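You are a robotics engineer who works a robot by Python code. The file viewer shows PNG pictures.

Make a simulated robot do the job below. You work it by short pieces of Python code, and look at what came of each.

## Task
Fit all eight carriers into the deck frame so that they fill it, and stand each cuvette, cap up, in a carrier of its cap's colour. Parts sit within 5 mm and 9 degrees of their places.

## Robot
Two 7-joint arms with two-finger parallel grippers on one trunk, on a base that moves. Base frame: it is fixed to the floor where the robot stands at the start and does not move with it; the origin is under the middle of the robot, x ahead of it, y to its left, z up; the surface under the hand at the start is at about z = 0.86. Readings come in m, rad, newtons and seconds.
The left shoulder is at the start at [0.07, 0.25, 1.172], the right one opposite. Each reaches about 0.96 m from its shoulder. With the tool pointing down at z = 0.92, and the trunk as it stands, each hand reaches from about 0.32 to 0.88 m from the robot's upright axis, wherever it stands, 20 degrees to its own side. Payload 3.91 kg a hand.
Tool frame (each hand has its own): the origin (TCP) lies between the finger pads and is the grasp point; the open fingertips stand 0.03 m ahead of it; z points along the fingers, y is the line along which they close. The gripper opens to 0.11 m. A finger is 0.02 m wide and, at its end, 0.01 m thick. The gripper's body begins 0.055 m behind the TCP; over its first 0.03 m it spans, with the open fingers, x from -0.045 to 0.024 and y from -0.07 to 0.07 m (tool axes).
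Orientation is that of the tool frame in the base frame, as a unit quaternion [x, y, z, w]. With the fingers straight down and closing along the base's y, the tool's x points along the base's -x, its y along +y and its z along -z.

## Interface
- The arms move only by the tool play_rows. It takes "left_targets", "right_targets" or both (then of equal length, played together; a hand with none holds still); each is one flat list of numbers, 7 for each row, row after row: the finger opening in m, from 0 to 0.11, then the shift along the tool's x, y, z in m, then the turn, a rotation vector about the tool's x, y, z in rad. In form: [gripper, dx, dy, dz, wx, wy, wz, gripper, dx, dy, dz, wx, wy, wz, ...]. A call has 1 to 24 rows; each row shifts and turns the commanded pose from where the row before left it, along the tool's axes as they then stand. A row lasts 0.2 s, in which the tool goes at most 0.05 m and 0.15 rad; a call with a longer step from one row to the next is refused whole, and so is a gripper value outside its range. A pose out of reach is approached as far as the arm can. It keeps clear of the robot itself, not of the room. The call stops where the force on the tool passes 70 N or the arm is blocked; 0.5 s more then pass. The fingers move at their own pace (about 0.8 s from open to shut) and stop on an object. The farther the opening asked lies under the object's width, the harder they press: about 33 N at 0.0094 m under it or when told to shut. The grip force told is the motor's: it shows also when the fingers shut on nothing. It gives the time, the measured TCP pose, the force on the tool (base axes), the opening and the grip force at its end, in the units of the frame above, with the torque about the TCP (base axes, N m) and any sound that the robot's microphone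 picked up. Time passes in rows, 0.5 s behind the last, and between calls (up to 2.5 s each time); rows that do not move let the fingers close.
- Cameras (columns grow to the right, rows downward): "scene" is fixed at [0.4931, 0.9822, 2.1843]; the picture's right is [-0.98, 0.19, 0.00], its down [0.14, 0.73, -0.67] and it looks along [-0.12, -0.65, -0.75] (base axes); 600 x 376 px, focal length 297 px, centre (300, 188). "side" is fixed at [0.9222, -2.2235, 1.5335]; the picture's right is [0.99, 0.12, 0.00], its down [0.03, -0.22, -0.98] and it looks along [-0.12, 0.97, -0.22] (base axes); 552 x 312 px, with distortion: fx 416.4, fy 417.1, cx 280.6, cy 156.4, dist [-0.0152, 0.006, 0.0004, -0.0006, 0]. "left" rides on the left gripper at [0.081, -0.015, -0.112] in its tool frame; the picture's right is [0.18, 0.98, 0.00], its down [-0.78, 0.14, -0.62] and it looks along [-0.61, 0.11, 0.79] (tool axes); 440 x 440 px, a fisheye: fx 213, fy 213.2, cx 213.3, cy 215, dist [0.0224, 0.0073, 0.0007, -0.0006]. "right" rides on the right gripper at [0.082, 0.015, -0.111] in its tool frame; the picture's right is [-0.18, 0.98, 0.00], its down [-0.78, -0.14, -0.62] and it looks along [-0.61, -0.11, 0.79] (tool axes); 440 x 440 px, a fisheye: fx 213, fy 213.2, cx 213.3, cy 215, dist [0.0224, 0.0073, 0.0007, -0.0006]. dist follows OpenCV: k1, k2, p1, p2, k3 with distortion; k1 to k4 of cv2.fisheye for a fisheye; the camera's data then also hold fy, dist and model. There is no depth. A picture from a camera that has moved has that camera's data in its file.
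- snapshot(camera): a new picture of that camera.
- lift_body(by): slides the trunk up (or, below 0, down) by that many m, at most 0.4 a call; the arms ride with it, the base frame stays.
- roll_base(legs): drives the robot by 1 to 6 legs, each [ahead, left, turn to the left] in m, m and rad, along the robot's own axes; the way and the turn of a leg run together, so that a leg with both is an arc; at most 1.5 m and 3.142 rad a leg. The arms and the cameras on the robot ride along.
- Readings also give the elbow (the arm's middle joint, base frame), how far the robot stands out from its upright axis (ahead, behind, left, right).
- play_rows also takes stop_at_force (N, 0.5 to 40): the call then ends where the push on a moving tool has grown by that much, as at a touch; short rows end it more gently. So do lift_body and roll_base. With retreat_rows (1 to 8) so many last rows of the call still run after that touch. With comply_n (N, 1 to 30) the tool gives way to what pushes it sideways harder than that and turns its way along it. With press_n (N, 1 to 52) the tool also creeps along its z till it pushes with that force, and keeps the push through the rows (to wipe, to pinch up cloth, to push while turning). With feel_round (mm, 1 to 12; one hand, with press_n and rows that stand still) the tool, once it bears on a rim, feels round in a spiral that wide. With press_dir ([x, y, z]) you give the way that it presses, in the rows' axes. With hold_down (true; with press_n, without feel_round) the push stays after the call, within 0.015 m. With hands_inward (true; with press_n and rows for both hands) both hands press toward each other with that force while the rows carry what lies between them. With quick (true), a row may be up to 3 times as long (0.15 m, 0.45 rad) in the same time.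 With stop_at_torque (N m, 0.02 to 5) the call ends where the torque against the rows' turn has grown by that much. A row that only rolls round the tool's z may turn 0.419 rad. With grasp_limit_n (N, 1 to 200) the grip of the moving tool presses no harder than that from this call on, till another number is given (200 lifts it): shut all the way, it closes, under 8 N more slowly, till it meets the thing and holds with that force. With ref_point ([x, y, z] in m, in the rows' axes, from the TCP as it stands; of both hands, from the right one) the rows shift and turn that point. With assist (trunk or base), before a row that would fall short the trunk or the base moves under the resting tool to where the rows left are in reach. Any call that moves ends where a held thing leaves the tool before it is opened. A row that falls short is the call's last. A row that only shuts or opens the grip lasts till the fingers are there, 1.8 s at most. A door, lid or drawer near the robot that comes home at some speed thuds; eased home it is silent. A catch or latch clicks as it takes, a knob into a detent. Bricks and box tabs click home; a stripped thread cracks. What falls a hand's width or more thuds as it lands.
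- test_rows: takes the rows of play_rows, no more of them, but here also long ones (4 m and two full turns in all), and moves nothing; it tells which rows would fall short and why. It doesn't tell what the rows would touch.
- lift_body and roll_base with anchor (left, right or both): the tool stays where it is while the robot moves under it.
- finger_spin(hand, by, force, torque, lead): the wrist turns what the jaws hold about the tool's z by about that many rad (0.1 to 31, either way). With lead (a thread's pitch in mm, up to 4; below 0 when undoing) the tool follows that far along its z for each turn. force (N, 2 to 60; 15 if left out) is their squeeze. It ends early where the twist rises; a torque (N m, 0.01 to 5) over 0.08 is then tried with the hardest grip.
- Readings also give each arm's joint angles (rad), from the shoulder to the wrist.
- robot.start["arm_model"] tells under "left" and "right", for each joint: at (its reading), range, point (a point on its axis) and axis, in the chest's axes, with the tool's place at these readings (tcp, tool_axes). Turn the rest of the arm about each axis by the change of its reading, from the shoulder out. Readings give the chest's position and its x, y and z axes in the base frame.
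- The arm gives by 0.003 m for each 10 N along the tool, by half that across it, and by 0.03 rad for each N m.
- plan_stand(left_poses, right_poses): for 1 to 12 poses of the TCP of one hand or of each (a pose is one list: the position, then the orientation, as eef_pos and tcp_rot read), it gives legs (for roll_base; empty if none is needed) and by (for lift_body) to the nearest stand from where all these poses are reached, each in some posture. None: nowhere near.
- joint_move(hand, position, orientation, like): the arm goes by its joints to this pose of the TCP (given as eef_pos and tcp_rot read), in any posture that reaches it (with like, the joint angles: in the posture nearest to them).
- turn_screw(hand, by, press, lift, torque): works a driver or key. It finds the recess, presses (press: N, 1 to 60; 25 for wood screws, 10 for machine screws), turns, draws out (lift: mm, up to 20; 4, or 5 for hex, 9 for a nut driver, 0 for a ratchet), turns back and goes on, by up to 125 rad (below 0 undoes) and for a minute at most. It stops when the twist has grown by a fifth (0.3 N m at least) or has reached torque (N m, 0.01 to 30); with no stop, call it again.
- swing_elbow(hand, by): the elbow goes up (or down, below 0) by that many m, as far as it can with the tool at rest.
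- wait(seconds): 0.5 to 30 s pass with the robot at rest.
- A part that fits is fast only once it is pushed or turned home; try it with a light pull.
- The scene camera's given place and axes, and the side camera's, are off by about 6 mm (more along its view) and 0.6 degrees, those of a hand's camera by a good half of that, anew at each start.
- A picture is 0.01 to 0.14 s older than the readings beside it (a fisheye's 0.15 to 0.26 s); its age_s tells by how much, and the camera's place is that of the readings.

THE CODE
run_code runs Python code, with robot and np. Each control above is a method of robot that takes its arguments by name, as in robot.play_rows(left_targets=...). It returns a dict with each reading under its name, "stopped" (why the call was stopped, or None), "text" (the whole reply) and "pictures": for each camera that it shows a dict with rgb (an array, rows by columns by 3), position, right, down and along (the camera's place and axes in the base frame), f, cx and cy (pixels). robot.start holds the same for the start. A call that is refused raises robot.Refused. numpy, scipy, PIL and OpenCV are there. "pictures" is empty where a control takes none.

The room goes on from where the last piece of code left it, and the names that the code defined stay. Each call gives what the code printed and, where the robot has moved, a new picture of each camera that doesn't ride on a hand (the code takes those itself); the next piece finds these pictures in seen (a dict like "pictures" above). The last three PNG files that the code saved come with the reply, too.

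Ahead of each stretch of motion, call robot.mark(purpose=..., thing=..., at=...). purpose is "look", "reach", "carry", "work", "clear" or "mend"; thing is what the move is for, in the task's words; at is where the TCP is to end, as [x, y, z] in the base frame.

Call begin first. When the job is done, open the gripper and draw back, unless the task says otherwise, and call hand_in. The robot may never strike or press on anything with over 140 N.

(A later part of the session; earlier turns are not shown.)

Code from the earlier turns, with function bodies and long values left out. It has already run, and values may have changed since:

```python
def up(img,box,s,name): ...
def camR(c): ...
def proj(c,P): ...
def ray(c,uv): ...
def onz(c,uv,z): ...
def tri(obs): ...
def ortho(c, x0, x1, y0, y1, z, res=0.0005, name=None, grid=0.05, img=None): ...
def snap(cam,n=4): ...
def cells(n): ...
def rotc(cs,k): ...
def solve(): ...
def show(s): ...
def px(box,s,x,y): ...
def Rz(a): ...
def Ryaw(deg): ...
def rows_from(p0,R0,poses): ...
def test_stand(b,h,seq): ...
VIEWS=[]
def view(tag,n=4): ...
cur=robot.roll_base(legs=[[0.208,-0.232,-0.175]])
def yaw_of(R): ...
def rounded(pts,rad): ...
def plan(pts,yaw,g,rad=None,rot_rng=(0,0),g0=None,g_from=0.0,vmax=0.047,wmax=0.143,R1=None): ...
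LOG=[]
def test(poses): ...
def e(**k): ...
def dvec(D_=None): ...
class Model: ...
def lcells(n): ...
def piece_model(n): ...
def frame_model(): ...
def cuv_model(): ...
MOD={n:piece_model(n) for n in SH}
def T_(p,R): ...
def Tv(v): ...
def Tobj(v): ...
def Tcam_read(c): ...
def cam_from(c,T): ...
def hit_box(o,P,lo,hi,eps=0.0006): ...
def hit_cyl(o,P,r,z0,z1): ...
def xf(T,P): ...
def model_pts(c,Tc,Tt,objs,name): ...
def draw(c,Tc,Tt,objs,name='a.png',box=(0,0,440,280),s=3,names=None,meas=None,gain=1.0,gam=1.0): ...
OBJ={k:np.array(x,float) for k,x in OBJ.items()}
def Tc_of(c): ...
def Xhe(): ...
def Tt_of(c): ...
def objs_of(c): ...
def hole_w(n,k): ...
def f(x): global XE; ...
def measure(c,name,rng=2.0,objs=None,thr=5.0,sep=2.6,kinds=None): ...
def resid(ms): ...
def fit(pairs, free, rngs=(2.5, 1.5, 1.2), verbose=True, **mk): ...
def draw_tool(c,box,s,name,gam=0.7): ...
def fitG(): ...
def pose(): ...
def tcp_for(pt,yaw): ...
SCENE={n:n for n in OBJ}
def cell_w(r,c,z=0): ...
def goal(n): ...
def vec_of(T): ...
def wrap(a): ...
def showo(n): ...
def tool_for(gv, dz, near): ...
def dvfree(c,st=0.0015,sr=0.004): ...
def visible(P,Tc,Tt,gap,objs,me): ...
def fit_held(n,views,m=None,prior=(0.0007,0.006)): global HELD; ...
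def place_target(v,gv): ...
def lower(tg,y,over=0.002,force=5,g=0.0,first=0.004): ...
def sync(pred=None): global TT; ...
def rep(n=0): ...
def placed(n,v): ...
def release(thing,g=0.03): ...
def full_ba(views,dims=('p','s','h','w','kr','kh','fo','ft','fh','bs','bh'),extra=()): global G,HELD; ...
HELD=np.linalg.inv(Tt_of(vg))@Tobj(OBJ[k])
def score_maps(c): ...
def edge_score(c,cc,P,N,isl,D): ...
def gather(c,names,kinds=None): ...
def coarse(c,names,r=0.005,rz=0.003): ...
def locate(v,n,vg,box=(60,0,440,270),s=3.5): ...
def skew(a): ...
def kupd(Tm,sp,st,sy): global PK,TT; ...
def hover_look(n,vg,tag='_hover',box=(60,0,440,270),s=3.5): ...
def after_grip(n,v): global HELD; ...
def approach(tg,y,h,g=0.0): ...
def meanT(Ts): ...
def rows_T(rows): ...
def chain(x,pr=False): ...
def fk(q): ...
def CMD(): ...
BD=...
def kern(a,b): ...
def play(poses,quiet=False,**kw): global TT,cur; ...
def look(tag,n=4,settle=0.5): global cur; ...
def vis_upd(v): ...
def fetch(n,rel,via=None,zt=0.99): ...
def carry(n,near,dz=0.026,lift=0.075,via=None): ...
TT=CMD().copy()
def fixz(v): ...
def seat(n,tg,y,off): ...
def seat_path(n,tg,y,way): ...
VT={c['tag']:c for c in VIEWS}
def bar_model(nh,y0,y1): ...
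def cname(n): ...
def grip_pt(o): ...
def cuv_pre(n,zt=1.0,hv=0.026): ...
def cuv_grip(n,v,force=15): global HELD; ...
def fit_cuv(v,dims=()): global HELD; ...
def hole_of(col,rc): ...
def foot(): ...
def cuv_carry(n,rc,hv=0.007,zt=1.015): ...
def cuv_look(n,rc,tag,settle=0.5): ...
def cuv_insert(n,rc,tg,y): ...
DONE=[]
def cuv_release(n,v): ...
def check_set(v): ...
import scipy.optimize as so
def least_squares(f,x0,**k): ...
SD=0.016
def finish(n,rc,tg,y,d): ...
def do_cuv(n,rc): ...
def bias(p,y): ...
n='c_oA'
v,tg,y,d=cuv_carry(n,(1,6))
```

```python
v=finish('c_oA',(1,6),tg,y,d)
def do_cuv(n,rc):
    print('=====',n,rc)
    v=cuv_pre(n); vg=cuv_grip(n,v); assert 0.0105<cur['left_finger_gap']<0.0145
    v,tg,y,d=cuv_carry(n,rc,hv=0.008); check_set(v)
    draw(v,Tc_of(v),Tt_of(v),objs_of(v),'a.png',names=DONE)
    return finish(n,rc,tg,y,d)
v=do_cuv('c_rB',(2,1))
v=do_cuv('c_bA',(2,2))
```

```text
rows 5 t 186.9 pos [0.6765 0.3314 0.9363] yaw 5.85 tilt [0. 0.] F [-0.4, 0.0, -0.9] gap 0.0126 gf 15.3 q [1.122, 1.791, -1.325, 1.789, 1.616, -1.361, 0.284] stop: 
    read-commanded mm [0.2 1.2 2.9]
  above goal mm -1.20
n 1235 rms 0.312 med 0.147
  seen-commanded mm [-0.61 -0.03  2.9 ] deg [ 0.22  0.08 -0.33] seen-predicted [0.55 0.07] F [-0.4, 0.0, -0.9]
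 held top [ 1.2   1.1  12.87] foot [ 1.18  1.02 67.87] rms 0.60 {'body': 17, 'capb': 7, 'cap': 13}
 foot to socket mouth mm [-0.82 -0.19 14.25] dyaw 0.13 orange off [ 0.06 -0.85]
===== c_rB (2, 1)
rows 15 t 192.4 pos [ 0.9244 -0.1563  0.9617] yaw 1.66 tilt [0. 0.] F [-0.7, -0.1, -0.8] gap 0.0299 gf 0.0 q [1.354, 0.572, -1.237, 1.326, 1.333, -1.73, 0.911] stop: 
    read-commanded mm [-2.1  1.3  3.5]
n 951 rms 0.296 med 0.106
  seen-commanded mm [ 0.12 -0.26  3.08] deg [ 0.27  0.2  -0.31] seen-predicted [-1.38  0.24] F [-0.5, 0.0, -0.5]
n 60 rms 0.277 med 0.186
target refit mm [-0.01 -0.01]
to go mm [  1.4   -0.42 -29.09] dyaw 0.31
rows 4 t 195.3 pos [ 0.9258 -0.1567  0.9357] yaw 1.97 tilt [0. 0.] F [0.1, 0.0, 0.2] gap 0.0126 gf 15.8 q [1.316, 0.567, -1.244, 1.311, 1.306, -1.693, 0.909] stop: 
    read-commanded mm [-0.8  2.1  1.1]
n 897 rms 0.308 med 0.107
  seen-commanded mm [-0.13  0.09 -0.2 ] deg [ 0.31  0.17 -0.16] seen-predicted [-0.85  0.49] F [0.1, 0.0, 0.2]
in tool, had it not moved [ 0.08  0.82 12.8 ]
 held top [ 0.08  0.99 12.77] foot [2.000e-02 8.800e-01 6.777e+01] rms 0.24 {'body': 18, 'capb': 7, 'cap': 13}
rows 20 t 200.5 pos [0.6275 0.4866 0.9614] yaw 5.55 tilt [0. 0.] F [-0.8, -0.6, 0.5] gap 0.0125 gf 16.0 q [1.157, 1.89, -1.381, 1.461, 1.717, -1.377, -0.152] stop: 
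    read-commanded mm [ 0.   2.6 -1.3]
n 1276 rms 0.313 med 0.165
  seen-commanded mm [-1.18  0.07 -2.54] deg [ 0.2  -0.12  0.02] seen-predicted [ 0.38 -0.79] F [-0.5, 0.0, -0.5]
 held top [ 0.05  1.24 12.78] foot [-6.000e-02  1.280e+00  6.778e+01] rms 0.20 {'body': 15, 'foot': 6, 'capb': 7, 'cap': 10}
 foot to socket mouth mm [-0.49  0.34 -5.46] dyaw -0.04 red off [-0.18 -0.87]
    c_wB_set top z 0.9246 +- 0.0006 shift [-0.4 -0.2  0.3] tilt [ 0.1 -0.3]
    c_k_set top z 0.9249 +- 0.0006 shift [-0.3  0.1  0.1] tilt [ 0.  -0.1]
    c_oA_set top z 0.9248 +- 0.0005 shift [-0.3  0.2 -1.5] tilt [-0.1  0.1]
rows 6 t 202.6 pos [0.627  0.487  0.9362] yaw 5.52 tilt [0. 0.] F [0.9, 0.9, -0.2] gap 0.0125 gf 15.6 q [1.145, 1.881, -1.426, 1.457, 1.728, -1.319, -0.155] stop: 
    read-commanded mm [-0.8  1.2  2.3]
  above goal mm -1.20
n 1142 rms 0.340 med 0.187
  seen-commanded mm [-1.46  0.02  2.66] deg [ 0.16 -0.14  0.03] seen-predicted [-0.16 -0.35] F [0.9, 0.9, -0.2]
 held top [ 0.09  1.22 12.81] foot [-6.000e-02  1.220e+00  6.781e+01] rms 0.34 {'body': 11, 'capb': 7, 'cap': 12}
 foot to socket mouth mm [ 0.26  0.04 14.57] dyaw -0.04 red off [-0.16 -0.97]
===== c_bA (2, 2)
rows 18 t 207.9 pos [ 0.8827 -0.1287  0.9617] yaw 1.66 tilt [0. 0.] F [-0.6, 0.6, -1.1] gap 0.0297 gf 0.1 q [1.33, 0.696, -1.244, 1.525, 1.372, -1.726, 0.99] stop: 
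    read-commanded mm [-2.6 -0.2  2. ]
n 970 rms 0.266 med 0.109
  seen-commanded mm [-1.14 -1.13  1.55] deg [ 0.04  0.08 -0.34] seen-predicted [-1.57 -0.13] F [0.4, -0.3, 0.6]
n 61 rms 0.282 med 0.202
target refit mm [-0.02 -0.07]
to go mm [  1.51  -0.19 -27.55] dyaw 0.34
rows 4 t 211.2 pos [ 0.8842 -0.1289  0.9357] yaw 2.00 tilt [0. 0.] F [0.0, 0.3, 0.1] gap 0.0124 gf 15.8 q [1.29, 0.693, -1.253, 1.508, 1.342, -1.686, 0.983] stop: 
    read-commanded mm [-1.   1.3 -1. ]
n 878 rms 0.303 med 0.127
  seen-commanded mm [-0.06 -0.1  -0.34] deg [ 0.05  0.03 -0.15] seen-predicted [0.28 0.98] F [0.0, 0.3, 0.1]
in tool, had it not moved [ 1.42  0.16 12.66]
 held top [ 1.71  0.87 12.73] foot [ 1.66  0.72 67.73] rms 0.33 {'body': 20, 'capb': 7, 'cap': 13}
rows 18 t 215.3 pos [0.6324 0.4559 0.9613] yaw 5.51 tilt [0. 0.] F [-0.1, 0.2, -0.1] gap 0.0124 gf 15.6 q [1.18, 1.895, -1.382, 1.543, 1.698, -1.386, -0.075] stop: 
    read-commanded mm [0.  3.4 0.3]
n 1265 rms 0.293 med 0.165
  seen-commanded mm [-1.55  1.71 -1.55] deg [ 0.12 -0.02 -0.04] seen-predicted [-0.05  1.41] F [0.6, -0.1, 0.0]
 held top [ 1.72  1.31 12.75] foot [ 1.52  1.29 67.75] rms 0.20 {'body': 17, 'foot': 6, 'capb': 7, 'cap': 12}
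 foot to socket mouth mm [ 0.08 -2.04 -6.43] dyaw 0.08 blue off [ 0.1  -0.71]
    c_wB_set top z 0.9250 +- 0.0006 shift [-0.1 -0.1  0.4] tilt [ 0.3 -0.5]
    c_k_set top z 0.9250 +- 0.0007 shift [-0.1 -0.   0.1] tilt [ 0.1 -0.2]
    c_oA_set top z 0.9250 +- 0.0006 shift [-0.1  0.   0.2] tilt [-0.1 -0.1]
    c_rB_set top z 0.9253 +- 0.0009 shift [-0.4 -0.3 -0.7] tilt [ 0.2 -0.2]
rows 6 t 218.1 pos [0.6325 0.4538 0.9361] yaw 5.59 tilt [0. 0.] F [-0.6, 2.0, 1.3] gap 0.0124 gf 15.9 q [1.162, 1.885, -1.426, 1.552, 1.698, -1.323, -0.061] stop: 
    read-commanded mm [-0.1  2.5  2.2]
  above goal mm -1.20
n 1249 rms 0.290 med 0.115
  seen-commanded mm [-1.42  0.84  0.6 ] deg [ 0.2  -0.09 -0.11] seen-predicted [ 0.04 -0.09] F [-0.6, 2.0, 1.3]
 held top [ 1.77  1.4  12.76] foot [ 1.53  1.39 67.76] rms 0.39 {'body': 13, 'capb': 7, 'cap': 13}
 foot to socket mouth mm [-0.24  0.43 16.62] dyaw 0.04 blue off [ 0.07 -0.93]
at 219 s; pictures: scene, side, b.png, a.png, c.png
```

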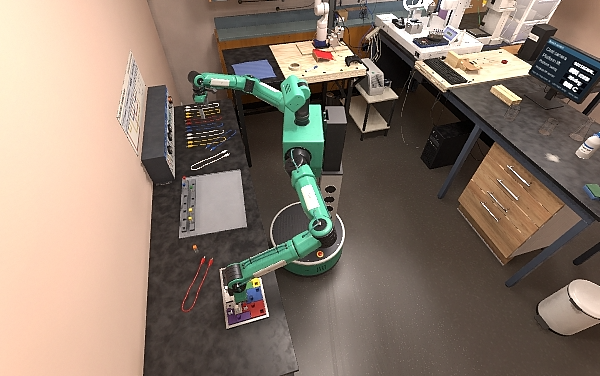

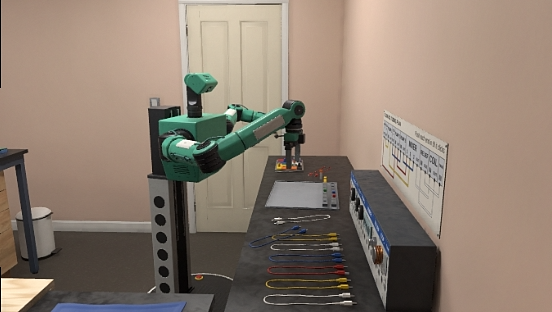

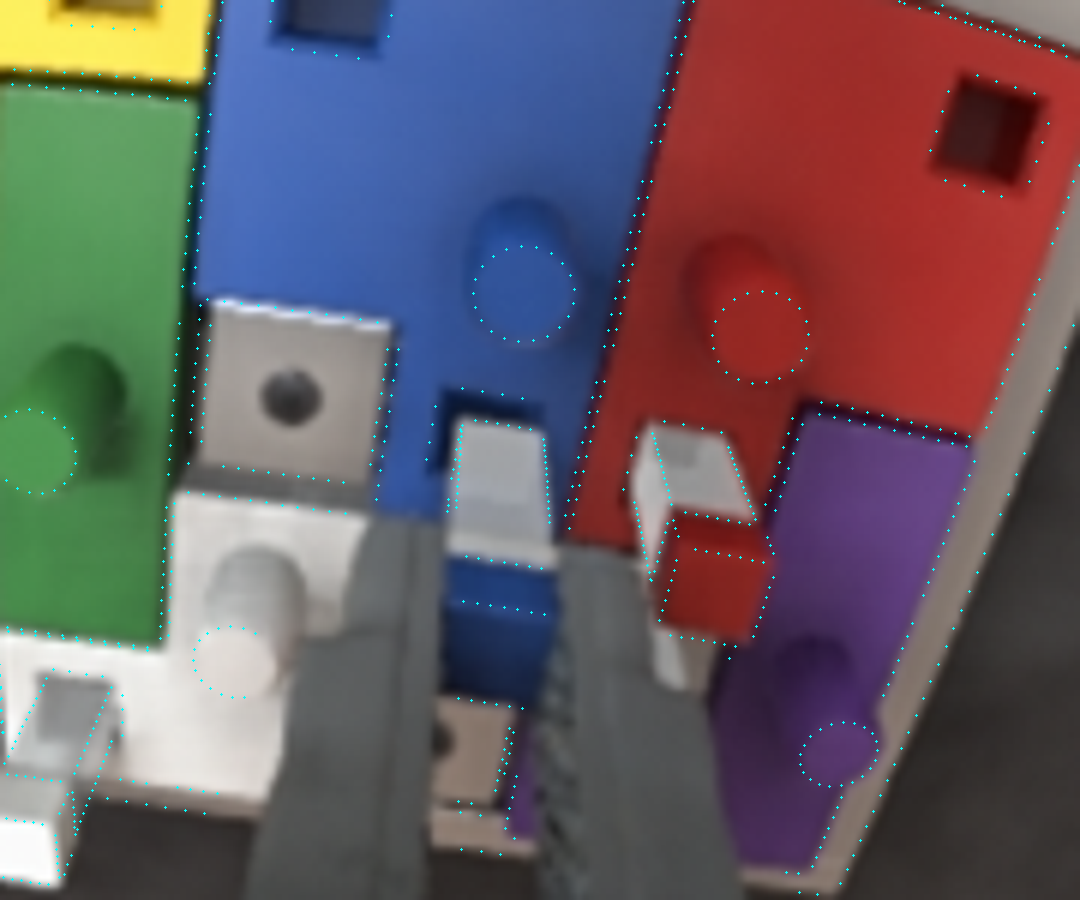

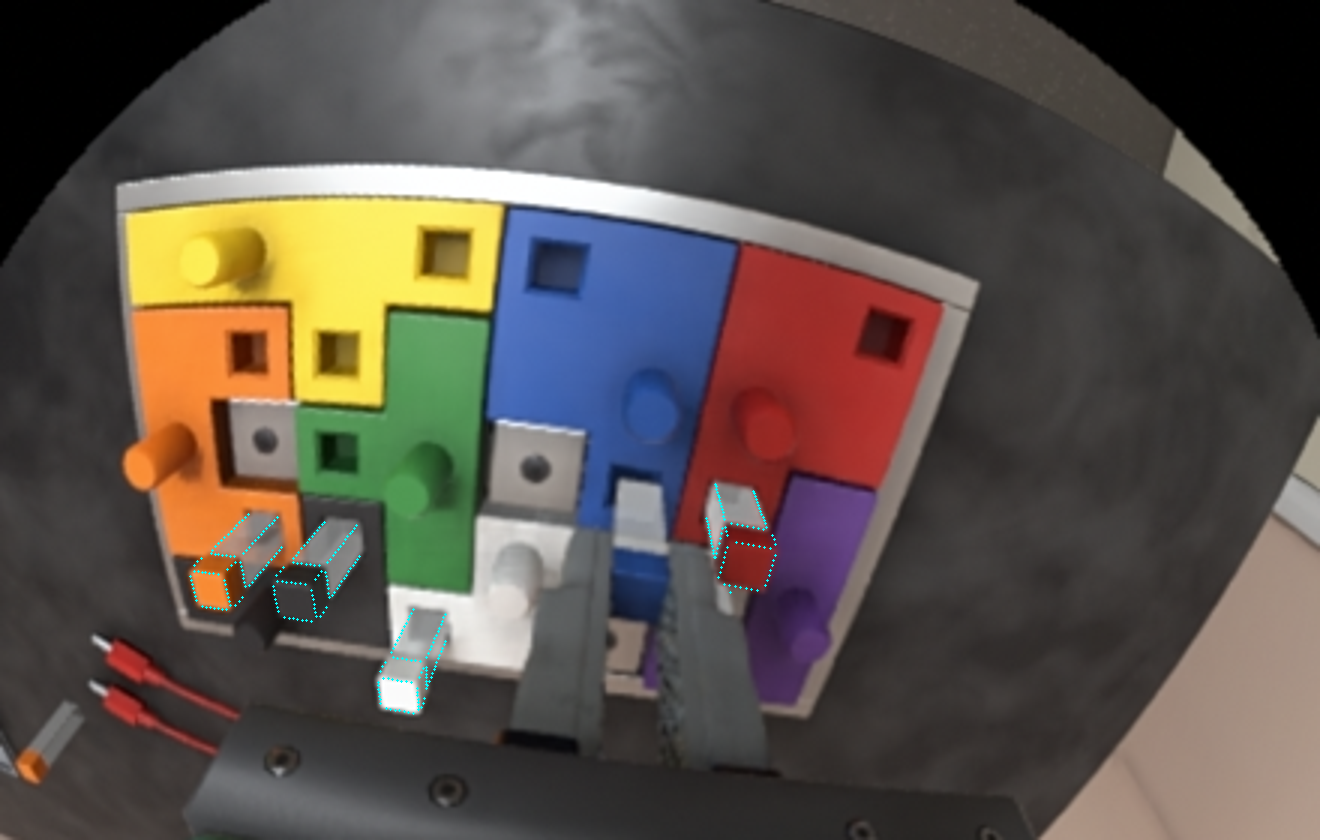

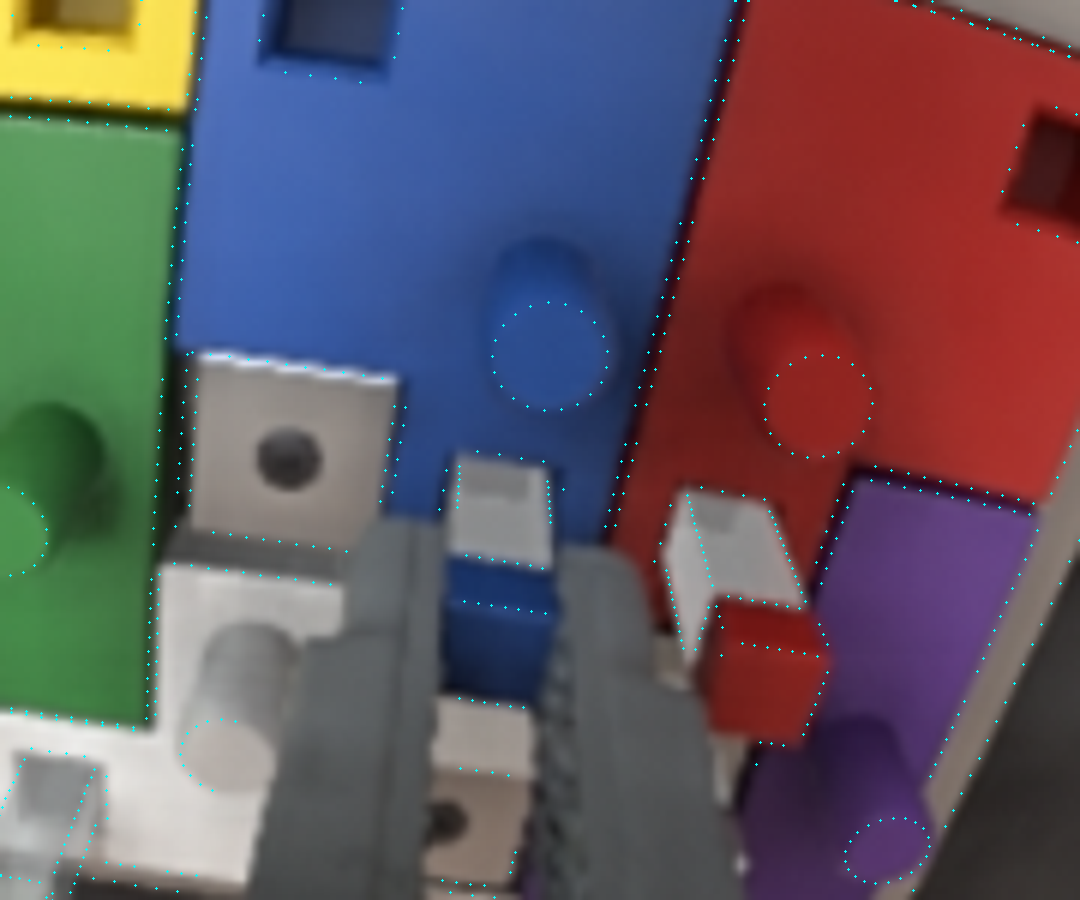

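```python
v=do_cuv('c_g',(2,5))
v=do_cuv('c_yA',(3,5))
# refine the loose cuvette from pictures already taken
vs=[c for c in VIEWS if 'c_oB' in c['objs'] and (lambda m: m is not None and (MOD['cuv'].kind[m['idx']]=='cap').sum()>10)(measure(c,'c_oB',2.5))]
print([c['tag'] for c in vs])
fit([(c,'c_oB') for c in vs],[('obj','c_oB',i,0.003 if i<3 else 0.1) for i in range(4)],rngs=(2.5,1.8,1.2)); showo('c_oB')
v=cuv_pre('c_oB',hv=0.03)
```

```text
===== c_g (2, 5)
rows 19 t 223.9 pos [ 0.886  -0.2425  0.9617] yaw 1.66 tilt [0. 0.] F [0.3, 0.8, 0.3] gap 0.0294 gf 0.0 q [1.365, 0.454, -1.272, 1.382, 1.339, -1.735, 1.087] stop: 
    read-commanded mm [-1.6  1.9  3.7]
n 813 rms 0.284 med 0.114
  seen-commanded mm [0.07 1.57 3.  ] deg [ 0.29 -0.02 -0.37] seen-predicted [-0.19  1.11] F [0.0, 0.1, -0.4]
n 65 rms 0.254 med 0.106
target refit mm [-0.02 -0.01]
to go mm [  0.1   -1.24 -29.  ] dyaw 0.37
rows 4 t 226.9 pos [ 0.8861 -0.2437  0.9357] yaw 2.03 tilt [0. 0.] F [-0.2, 0.6, 0.0] gap 0.0128 gf 15.7 q [1.332, 0.457, -1.299, 1.379, 1.319, -1.684, 1.093] stop: 
    read-commanded mm [-2.5  2.4  0.6]
n 768 rms 0.356 med 0.110
  seen-commanded mm [-0.42  1.08 -0.17] deg [ 0.08  0.05 -0.26] seen-predicted [-0.63  0.08] F [-0.2, 0.6, 0.0]
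in tool, had it not moved [-0.23  1.71 12.83]
 held top [-0.35  1.03 12.8 ] foot [-0.42  1.06 67.8 ] rms 0.16 {'body': 17, 'capb': 7, 'cap': 13}
rows 18 t 231.6 pos [0.6402 0.3588 0.9614] yaw 5.10 tilt [0. 0.] F [0.5, 0.4, 0.1] gap 0.0128 gf 16.0 q [1.164, 1.895, -1.351, 1.813, 1.656, -1.374, 0.188] stop: 
    read-commanded mm [ 0.7 -0.1 -1.5]
n 1209 rms 0.293 med 0.126
  seen-commanded mm [ 0.14 -1.37 -3.06] deg [-0.24 -0.03 -0.33] seen-predicted [ 1.74 -2.2 ] F [0.6, -0.1, -0.5]
 held top [-0.2   1.16 12.81] foot [-0.2   1.34 67.81] rms 0.34 {'body': 18, 'foot': 6, 'capb': 7, 'cap': 12}
 foot to socket mouth mm [-1.51  2.24 -4.92] dyaw 0.33 green off [ 0.63 -1.12]
    c_p_set top z 0.9249 +- 0.0005 shift [-0.1  0.   0.2] tilt [ 0.4 -0.3]
    c_wA_set top z 0.9241 +- 0.0006 shift [-0.1 -0.2  0.5] tilt [ 0.2 -0.2]
    c_rB_set top z 0.9251 +- 0.0006 shift [ 0.2 -0.1 -0.3] tilt [0.4 0. ]
    c_bA_set top z 0.9240 +- 0.0007 shift [0.  0.1 0.1] tilt [ 0.3 -0.2]
rows 6 t 234.2 pos [0.6387 0.361  0.9394] yaw 5.42 tilt [0. 0.] F [0.6, 0.4, 0.9] gap 0.0128 gf 15.8 q [1.145, 1.89, -1.388, 1.803, 1.651, -1.319, 0.188] stop: stopped in row 6 (left hand): the force on the tool changed by as much
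    read-commanded mm [0.6 1.2 3.9]
  above goal mm 1.99
n 1154 rms 0.298 med 0.150
  seen-commanded mm [-0.03 -0.34 -1.08] deg [-0.21  0.02 -0.16] seen-predicted [0.54 0.08] F [0.6, 0.4, 0.9]
 held top [ 0.1   1.06 12.94] foot [ 0.12  1.15 67.94] rms 0.43 {'body': 12, 'capb': 7, 'cap': 7}
 foot to socket mouth mm [ 0.51 -0.77 15.21] dyaw -0.19 green off [ 0.59 -1.04]
===== c_yA (3, 5)
rows 14 t 238.6 pos [ 0.8808 -0.0723  0.9617] yaw 1.66 tilt [0. 0.] F [0.6, 0.2, 0.4] gap 0.0296 gf 0.1 q [1.297, 0.801, -1.204, 1.553, 1.372, -1.731, 0.911] stop: 
    read-commanded mm [-0.6  1.   2.1]
n 810 rms 0.301 med 0.103
  seen-commanded mm [ 0.36 -0.14  2.13] deg [ 0.14  0.18 -0.15] seen-predicted [-0.36  1.04] F [0.1, -0.2, 0.1]
n 67 rms 0.273 med 0.189
target refit mm [-0.07 -0.03]
to go mm [  0.16  -1.31 -28.14] dyaw 0.15
rows 4 t 241.9 pos [ 0.881  -0.0736  0.9357] yaw 1.81 tilt [0. 0.] F [-0.1, -0.1, 0.4] gap 0.0124 gf 15.9 q [1.253, 0.799, -1.211, 1.546, 1.344, -1.688, 0.904] stop: 
    read-commanded mm [-1.4  1.  -0.5]
n 644 rms 0.322 med 0.114
  seen-commanded mm [-0.1  -0.51 -0.5 ] deg [ 0.14  0.04 -0.28] seen-predicted [-0.63  0.13] F [-0.1, -0.1, 0.4]
in tool, had it not moved [-0.11  1.53 12.5 ]
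 held top [-0.15  1.07 12.46] foot [-0.21  1.08 67.46] rms 0.28 {'body': 16, 'capb': 7, 'cap': 13}
rows 15 t 246.0 pos [0.6066 0.3571 0.961 ] yaw 5.83 tilt [0. 0.] F [-0.2, -0.1, -1.1] gap 0.0123 gf 16.1 q [1.171, 1.979, -1.391, 1.892, 1.656, -1.333, 0.195] stop: 
    read-commanded mm [-0.1 -0.1 -1.7]
n 1009 rms 0.309 med 0.187
  seen-commanded mm [-0.05 -0.75 -3.05] deg [ 0.1  -0.15 -0.35] seen-predicted [ 0.34 -0.74] F [1.5, -0.3, -0.1]
 held top [-0.25  1.23 12.4 ] foot [-0.32  1.23 67.4 ] rms 0.42 {'body': 15, 'foot': 6, 'capb': 7, 'cap': 13}
 foot to socket mouth mm [-0.71  0.53 -5.02] dyaw 0.36 yellow off [-0.38 -0.61]
    c_wA_set top z 0.9244 +- 0.0005 shift [ 0.  -0.1  0.3] tilt [ 0.2 -0.3]
    c_rB_set top z 0.9249 +- 0.0005 shift [ 0.   0.1 -0.2] tilt [ 0.6 -0. ]
    c_bA_set top z 0.9241 +- 0.0006 shift [0.2 0.1 0. ] tilt [ 0.3 -0.2]
    c_g_set top z 0.9251 +- 0.0009 shift [ 0.  -0.  -0.3] tilt [-0.1  0.1]
rows 6 t 248.1 pos [0.6059 0.3576 0.9358] yaw 6.19 tilt [0. 0.] F [0.4, -0.8, -0.2] gap 0.0123 gf 15.7 q [1.154, 1.969, -1.435, 1.885, 1.644, -1.279, 0.204] stop: 
    read-commanded mm [0.2 0.9 2.3]
  above goal mm -1.20
n 811 rms 0.290 med 0.182
  seen-commanded mm [ 0.01 -0.14  4.18] deg [ 0.15  0.06 -0.17] seen-predicted [0.17 0.3 ] F [0.4, -0.8, -0.2]
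 held top [-0.16  1.12 12.39] foot [-0.19  1.05 67.39] rms 0.50 {'body': 16, 'capb': 7, 'cap': 12}
 foot to socket mouth mm [ 0.1  -0.37 13.01] dyaw -0.20 yellow off [-0.61 -0.5 ]
Traceback (most recent call last):
  File "code47", line 3, in <module>
    v=do_cuv('c_yA',(3,5))
  File "code46", line 8, in do_cuv
    return finish(n,rc,tg,y,d)
  File "code44", line 9, in finish
    assert d[2]>0.0135 and np.linalg.norm(d[:2])<0.002, 'not seated'
           ^^^^^^^^^^^^^^^^^^^^^^^^^^^^^^^^^^^^^^^^^^^
AssertionError: not seated
at 248 s; pictures: scene, side, b.png, a.png, c.png
```

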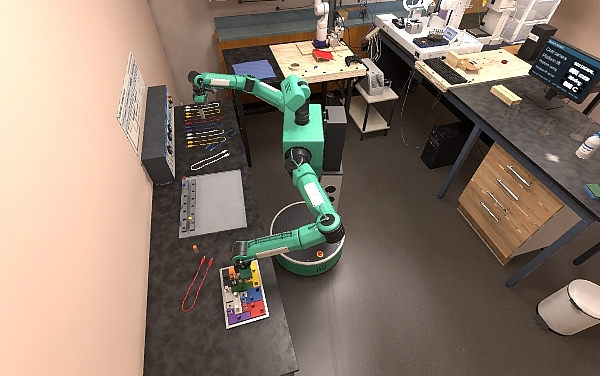

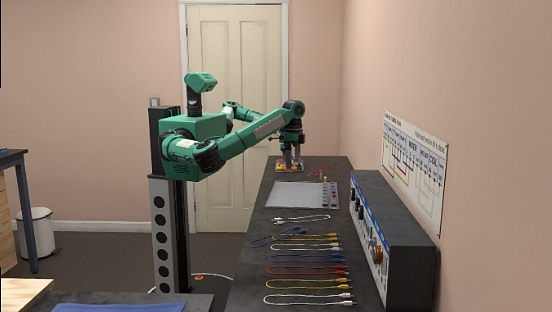

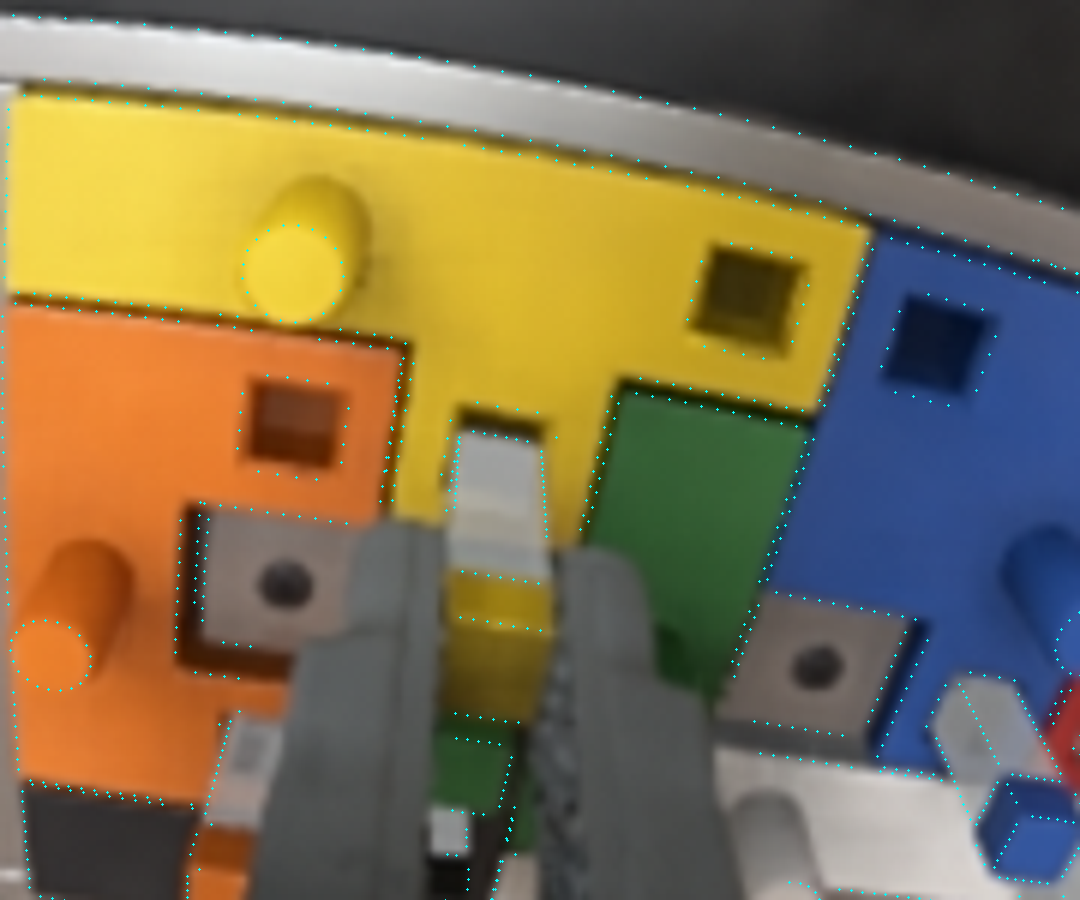

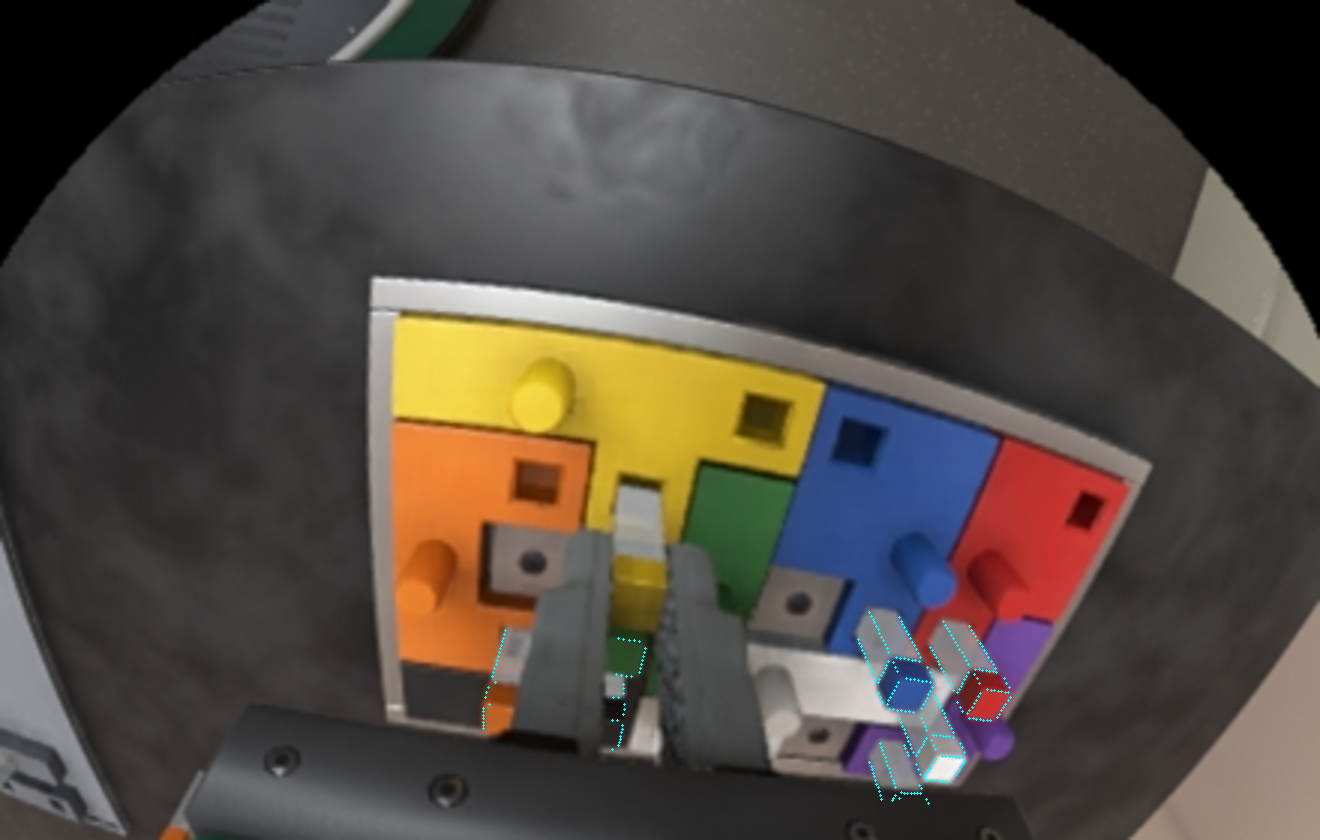

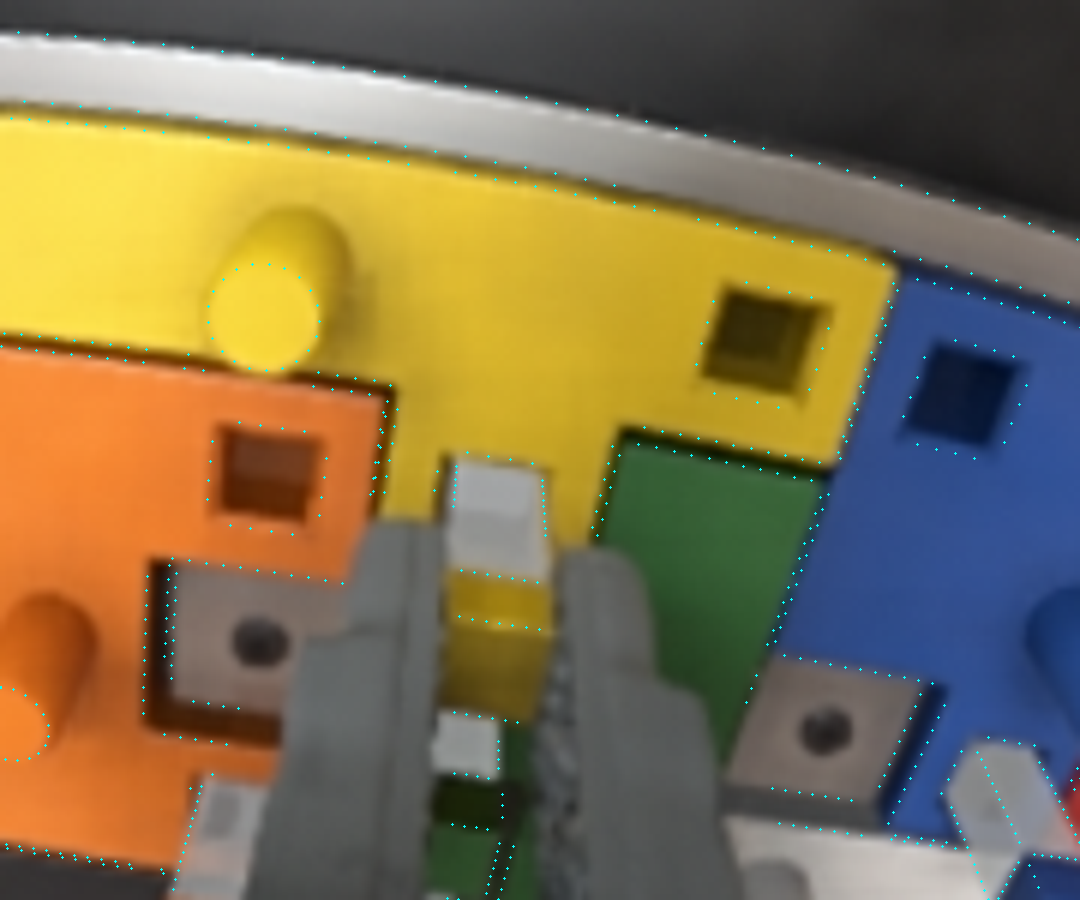

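```python
v,tg,y,d=cuv_look('c_yA',(3,5),'_down2')
if d[2]<0.014:
    robot.mark(purpose='carry',thing=cname('c_yA'),at=list(map(float,tg-[0,0,SD])))
    play([(0.0,np.r_[pose()[0][:2],tg[2]-SD-0.0012],pose()[1])],stop_at_force=6)
    v,tg,y,d=cuv_look('c_yA',(3,5),'_down3')
assert d[2]>0.014
cuv_release('c_yA',v)
def cuv_insert(n,rc,tg,y):
    end=tg-[0,0,SD]
    robot.mark(purpose='carry',thing=cname(n),at=list(map(float,end)))
    lower(end,y,over=0.0025,force=6,first=0.002)
    return cuv_look(n,rc,'_down',settle=0)
vs=[c for c in VIEWS if 'c_oB' in c['objs'] and (lambda m: m is not None and (MOD['cuv'].kind[m['idx']]=='cap').sum()>10)(measure(c,'c_oB',2.5))]
print([c['tag'] for c in vs])
fit([(c,'c_oB') for c in vs],[('obj','c_oB',i,0.003 if i<3 else 0.1) for i in range(4)],rngs=(2.5,1.8,1.2)); showo('c_oB')
v=cuv_pre('c_oB',hv=0.03)
```

```text
n 802 rms 0.273 med 0.127
  seen-commanded mm [-0.1  -0.29  1.08] deg [ 0.14  0.   -0.17] seen-predicted [-0.03  0.04] F [-0.4, -0.2, -0.1]
 held top [-0.15  1.08 12.35] foot [-0.15  1.   67.35] rms 0.50 {'body': 14, 'capb': 7, 'cap': 13}
 foot to socket mouth mm [ 0.07 -0.12 16.07] dyaw -0.23 yellow off [-0.73 -0.45]
['mat0', 'green_grip', 'c_k_pre', 'c_oA_pre', 'c_oA_grip', 'c_bA_pre', 'c_yA_pre', 'c_yA_grip']
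n 667 rms 0.392 med 0.186
c_oB [0.8509 0.1598 0.9143] yaw 7.57 tilt [0. 0.]
rows 10 t 252.0 pos [0.8518 0.1596 0.9573] yaw 7.57 tilt [0. 0.] F [-0.4, 0.2, 0.3] gap 0.0296 gf 0.0 q [1.208, 1.223, -1.15, 1.567, 1.447, -1.642, 0.62] stop: 
    read-commanded mm [-1.7  0.1  2.1]
at 253 s; pictures: scene, side, c.png, a.png
```

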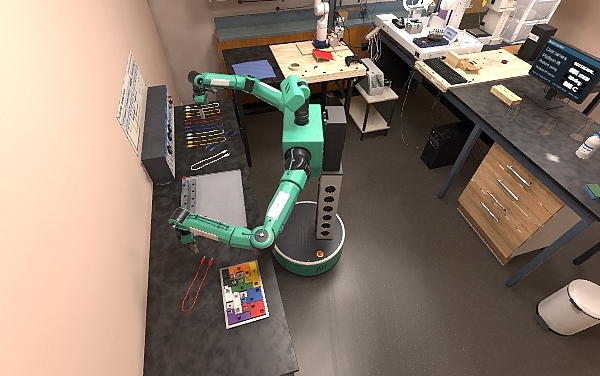

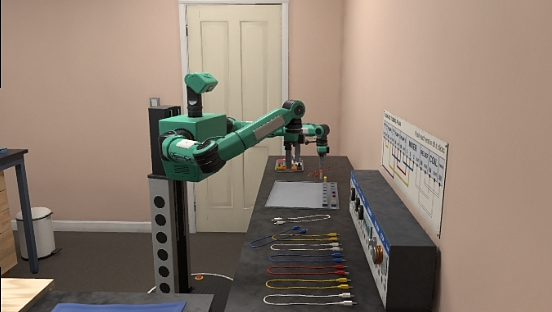

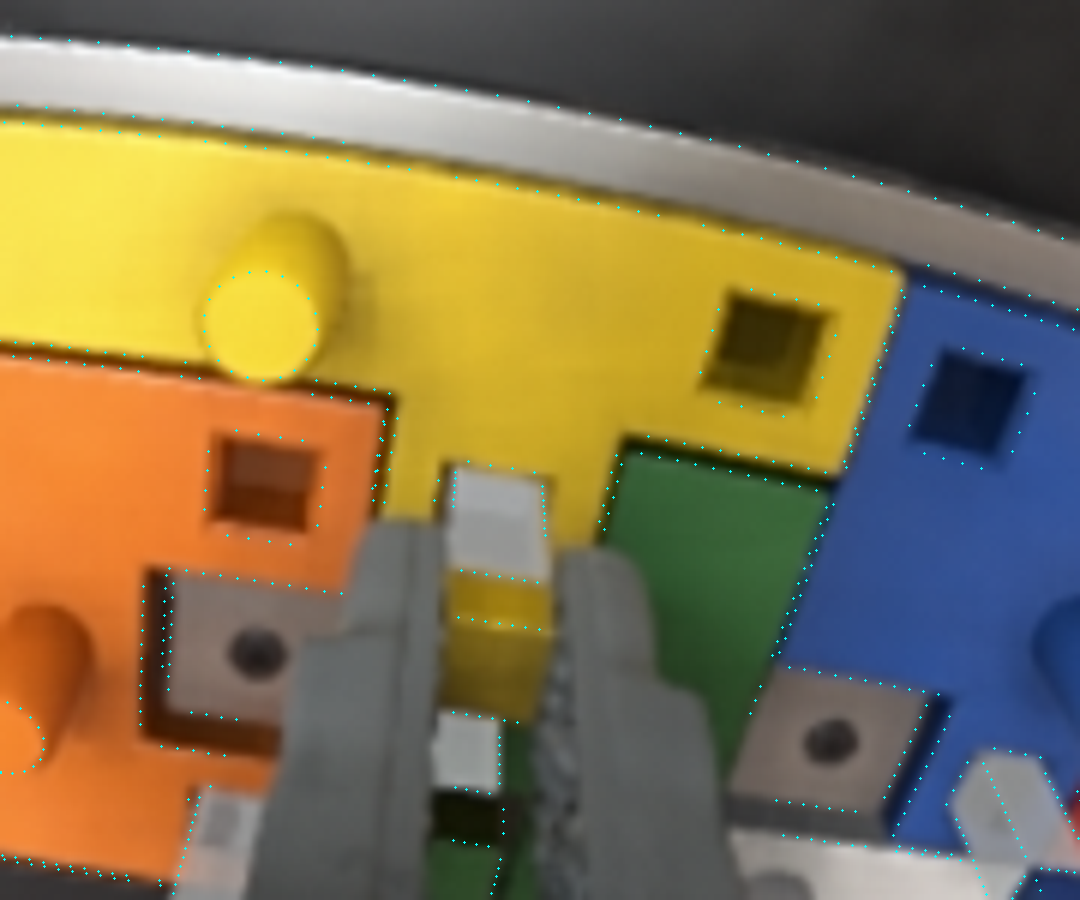

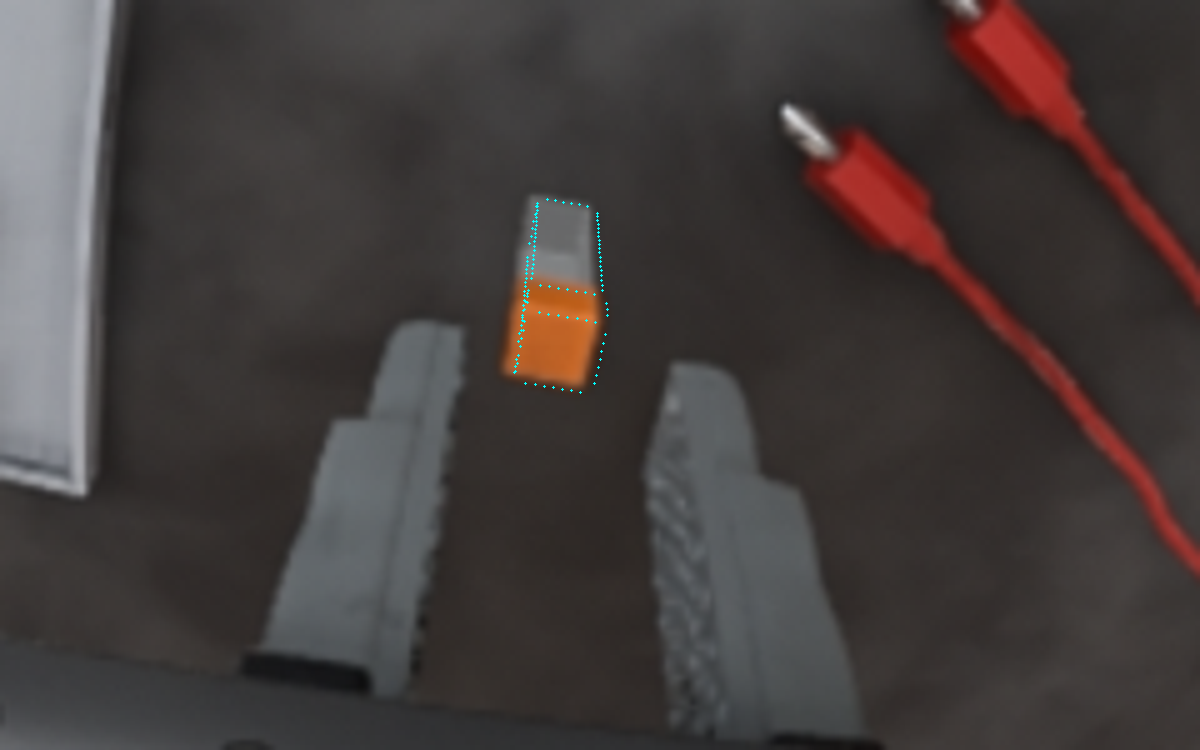

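```python
n='c_oB'
v['dv'][:3]=Tc_of(v)[:3,:3].T@np.array([0,0,0.0017]); TT[2,3]+=0.0017
P,N,K=gather(v,[n]); a=np.arange(-0.004,0.0041,0.0004); D=np.stack(np.meshgrid(a,a,[0]),-1).reshape(-1,3)
OBJ[n][:3]+=D[edge_score(v,cam_from(v,Tc_of(v)),P,N,K,D).argmax()]
ms,sd=fit([(v,n)],[('obj',n,0,0.002),('obj',n,1,0.002),('obj',n,3,0.03)],rngs=(1.5,1.1)); showo(n); print(sd)
vg=cuv_grip(n,v); assert 0.0105<cur['left_finger_gap']<0.0145
v,tg,y,d=cuv_carry(n,(3,6),hv=0.009); check_set(v)
```

```text
n 64 rms 0.226 med 0.147
c_oB [0.851  0.1581 0.9143] yaw 6.79 tilt [0. 0.]
[0.00011687 0.00010406 0.01645795]
to go mm [  0.13  -1.68 -31.7 ] dyaw -0.78
rows 4 t 254.7 pos [0.8519 0.1579 0.9273] yaw 6.79 tilt [0. 0.] F [0.6, 0.2, -0.2] gap 0.0128 gf 15.1 q [1.157, 1.211, -1.162, 1.557, 1.424, -1.581, 0.611] stop: 
    read-commanded mm [-0.6 -0.9  0.3]
in tool, had it not moved [ 0.31  1.14 14.7 ]
 held top [ 0.1   1.21 14.61] foot [-2.000e-02  1.120e+00  6.961e+01] rms 0.34 {'body': 18, 'foot': 6, 'capb': 7, 'cap': 13}
rows 11 t 257.4 pos [0.6102 0.3254 0.9642] yaw 5.72 tilt [0. 0.] F [0.1, 0.3, 0.3] gap 0.0127 gf 15.6 q [1.187, 1.962, -1.368, 1.96, 1.649, -1.372, 0.284] stop: 
    read-commanded mm [0.5 0.6 1.1]
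n 896 rms 0.291 med 0.162
  seen-commanded mm [ 0.66 -1.5  -0.33] deg [-0.1   0.08 -0.12] seen-predicted [ 0.92 -1.1 ] F [0.6, -0.9, 0.7]
 held top [ 0.03  1.35 14.54] foot [ 0.    1.21 69.54] rms 0.39 {'body': 17, 'foot': 6, 'capb': 7, 'cap': 13}
 foot to socket mouth mm [-0.78  1.11 -8.74] dyaw 0.11 orange off [ 0.04 -0.68]
    c_wA_set top z 0.9240 +- 0.0005 shift [-0.2 -0.2 -0.4] tilt [ 0.2 -0.4]
    c_rB_set top z 0.9247 +- 0.0005 shift [ 0.  -0.  -0.2] tilt [ 0.8 -0.1]
    c_bA_set top z 0.9236 +- 0.0006 shift [-0.1  0.2 -0.4] tilt [ 0.4 -0.2]
    c_yA_set top z 0.9248 +- 0.0009 shift [-0.6  0.3  0.3] tilt [ 0.1 -0.1]
at 258 s; pictures: scene, side, a.png, b.png
```

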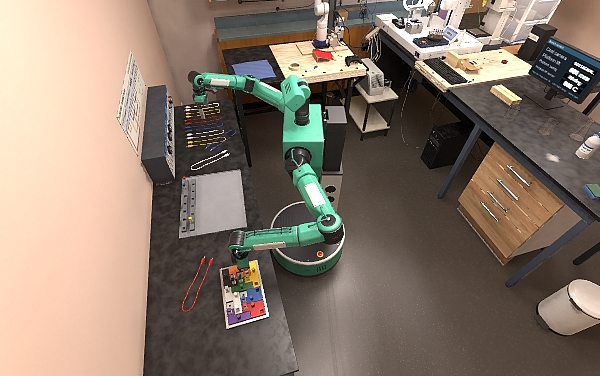

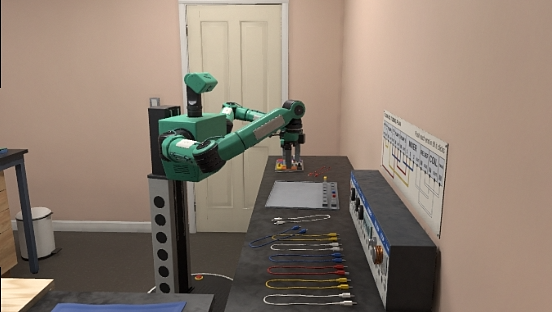

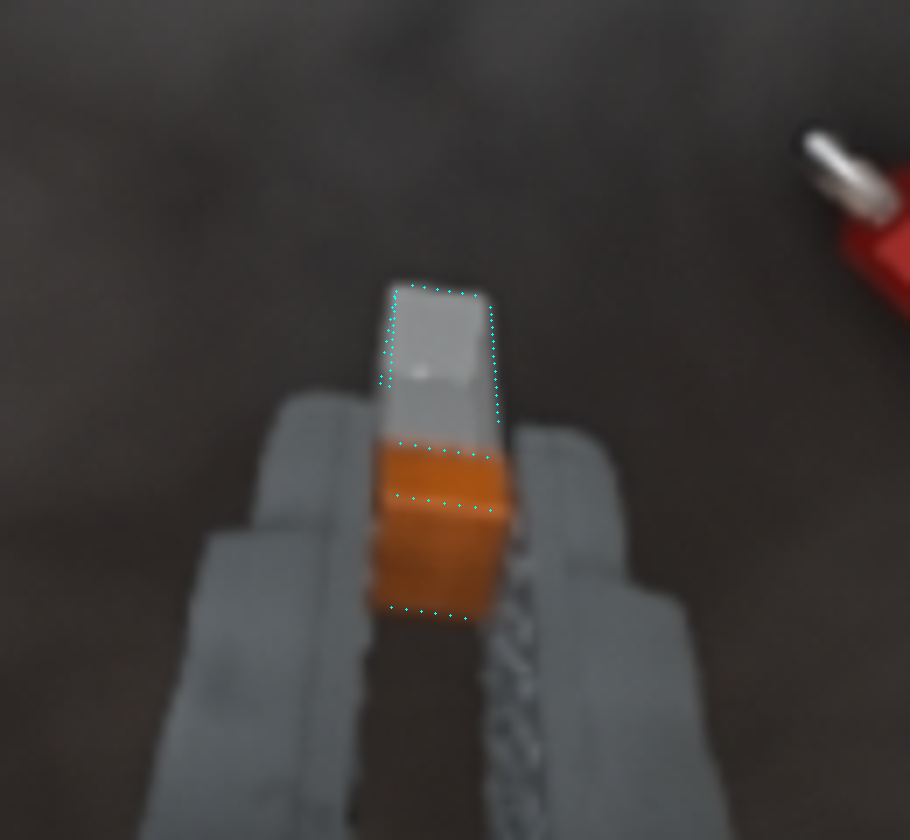

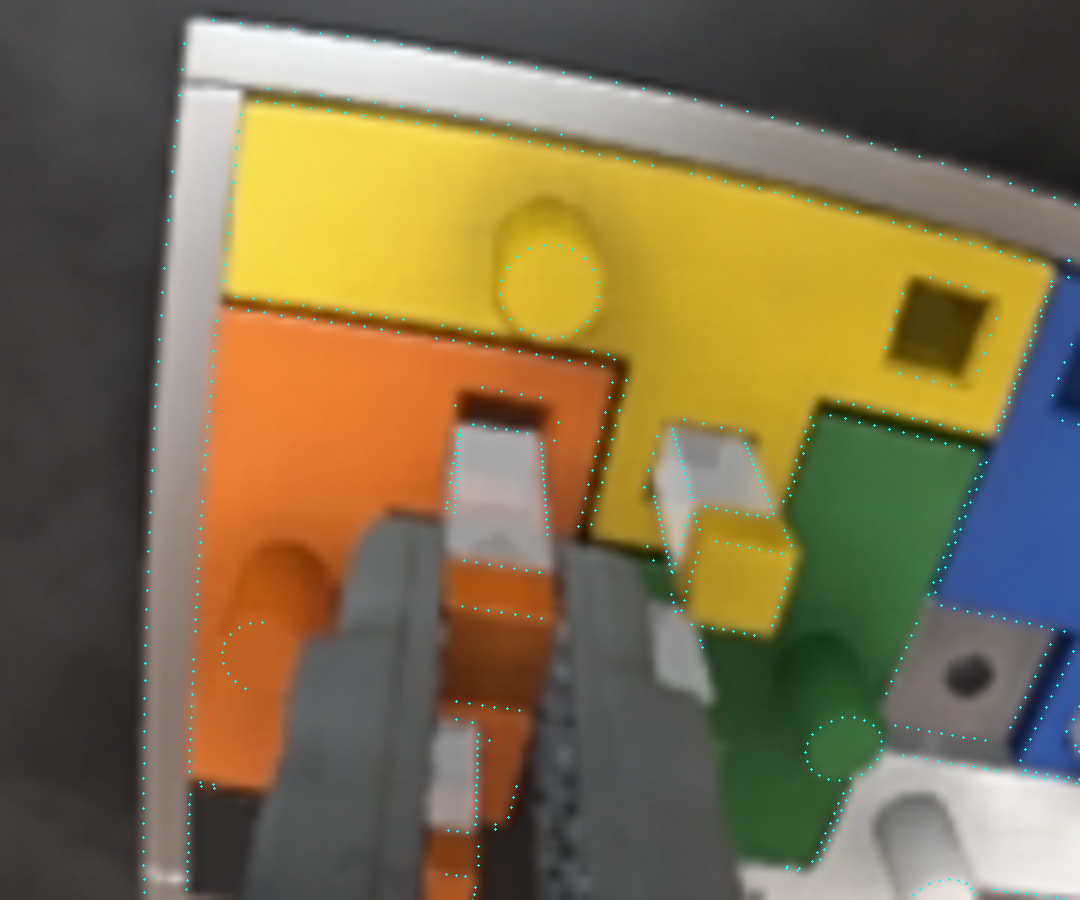

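```python
v=finish('c_oB',(3,6),tg,y,d)
c=VT['mat0']; cc=cam_from(c,Tc_of(c)); print('console foot',onz(cc,px((0,0),2.2,157,446),0.861),'top',onz(cc,px((0,0),2.2,60,577),1.061))
c=[c for c in VIEWS if c['tag']=='c_wA_grip'][0]; up(c['rgb'],(0,0,440,440),2.2,'a.png')
# extent of the green hand body, from the side camera and the hand camera
cc=cam_from(c,Xhe())
for u in[(78,750),(815,780),(135,620),(778,675)]:
    dd=ray(cc,px((0,0),2.2,*u))[0]; t=(0.024-cc['position'][0])/dd[0]; print(np.round(cc['position']+t*dd,3))
```

```text
rows 7 t 259.7 pos [0.6095 0.3265 0.9366] yaw 5.83 tilt [0. 0.] F [0.5, 1.0, 1.2] gap 0.0127 gf 15.0 q [1.162, 1.95, -1.422, 1.951, 1.627, -1.297, 0.284] stop: 
    read-commanded mm [0.4 1.  2. ]
  above goal mm -2.50
n 827 rms 0.319 med 0.182
  seen-commanded mm [ 0.45 -0.35  1.72] deg [-0.19  0.14 -0.24] seen-predicted [0.28 0.56] F [0.5, 1.0, 1.2]
 held top [ 0.03  1.34 14.53] foot [6.000e-02 1.160e+00 6.953e+01] rms 0.52 {'body': 9, 'capb': 7, 'cap': 12}
 foot to socket mouth mm [ 0.11 -0.83 16.76] dyaw 0.17 orange off [-0.15 -0.49]
console foot [ 1.00797468 -0.38611076  0.861     ] top [ 0.9978023  -0.36772014  1.061     ]
[ 0.024 -0.05  -0.102]
[ 0.024  0.053 -0.1  ]
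[ 0.024 -0.051 -0.081]
[ 0.024  0.053 -0.08 ]
at 260 s; pictures: scene, side, c.png, a.png
```

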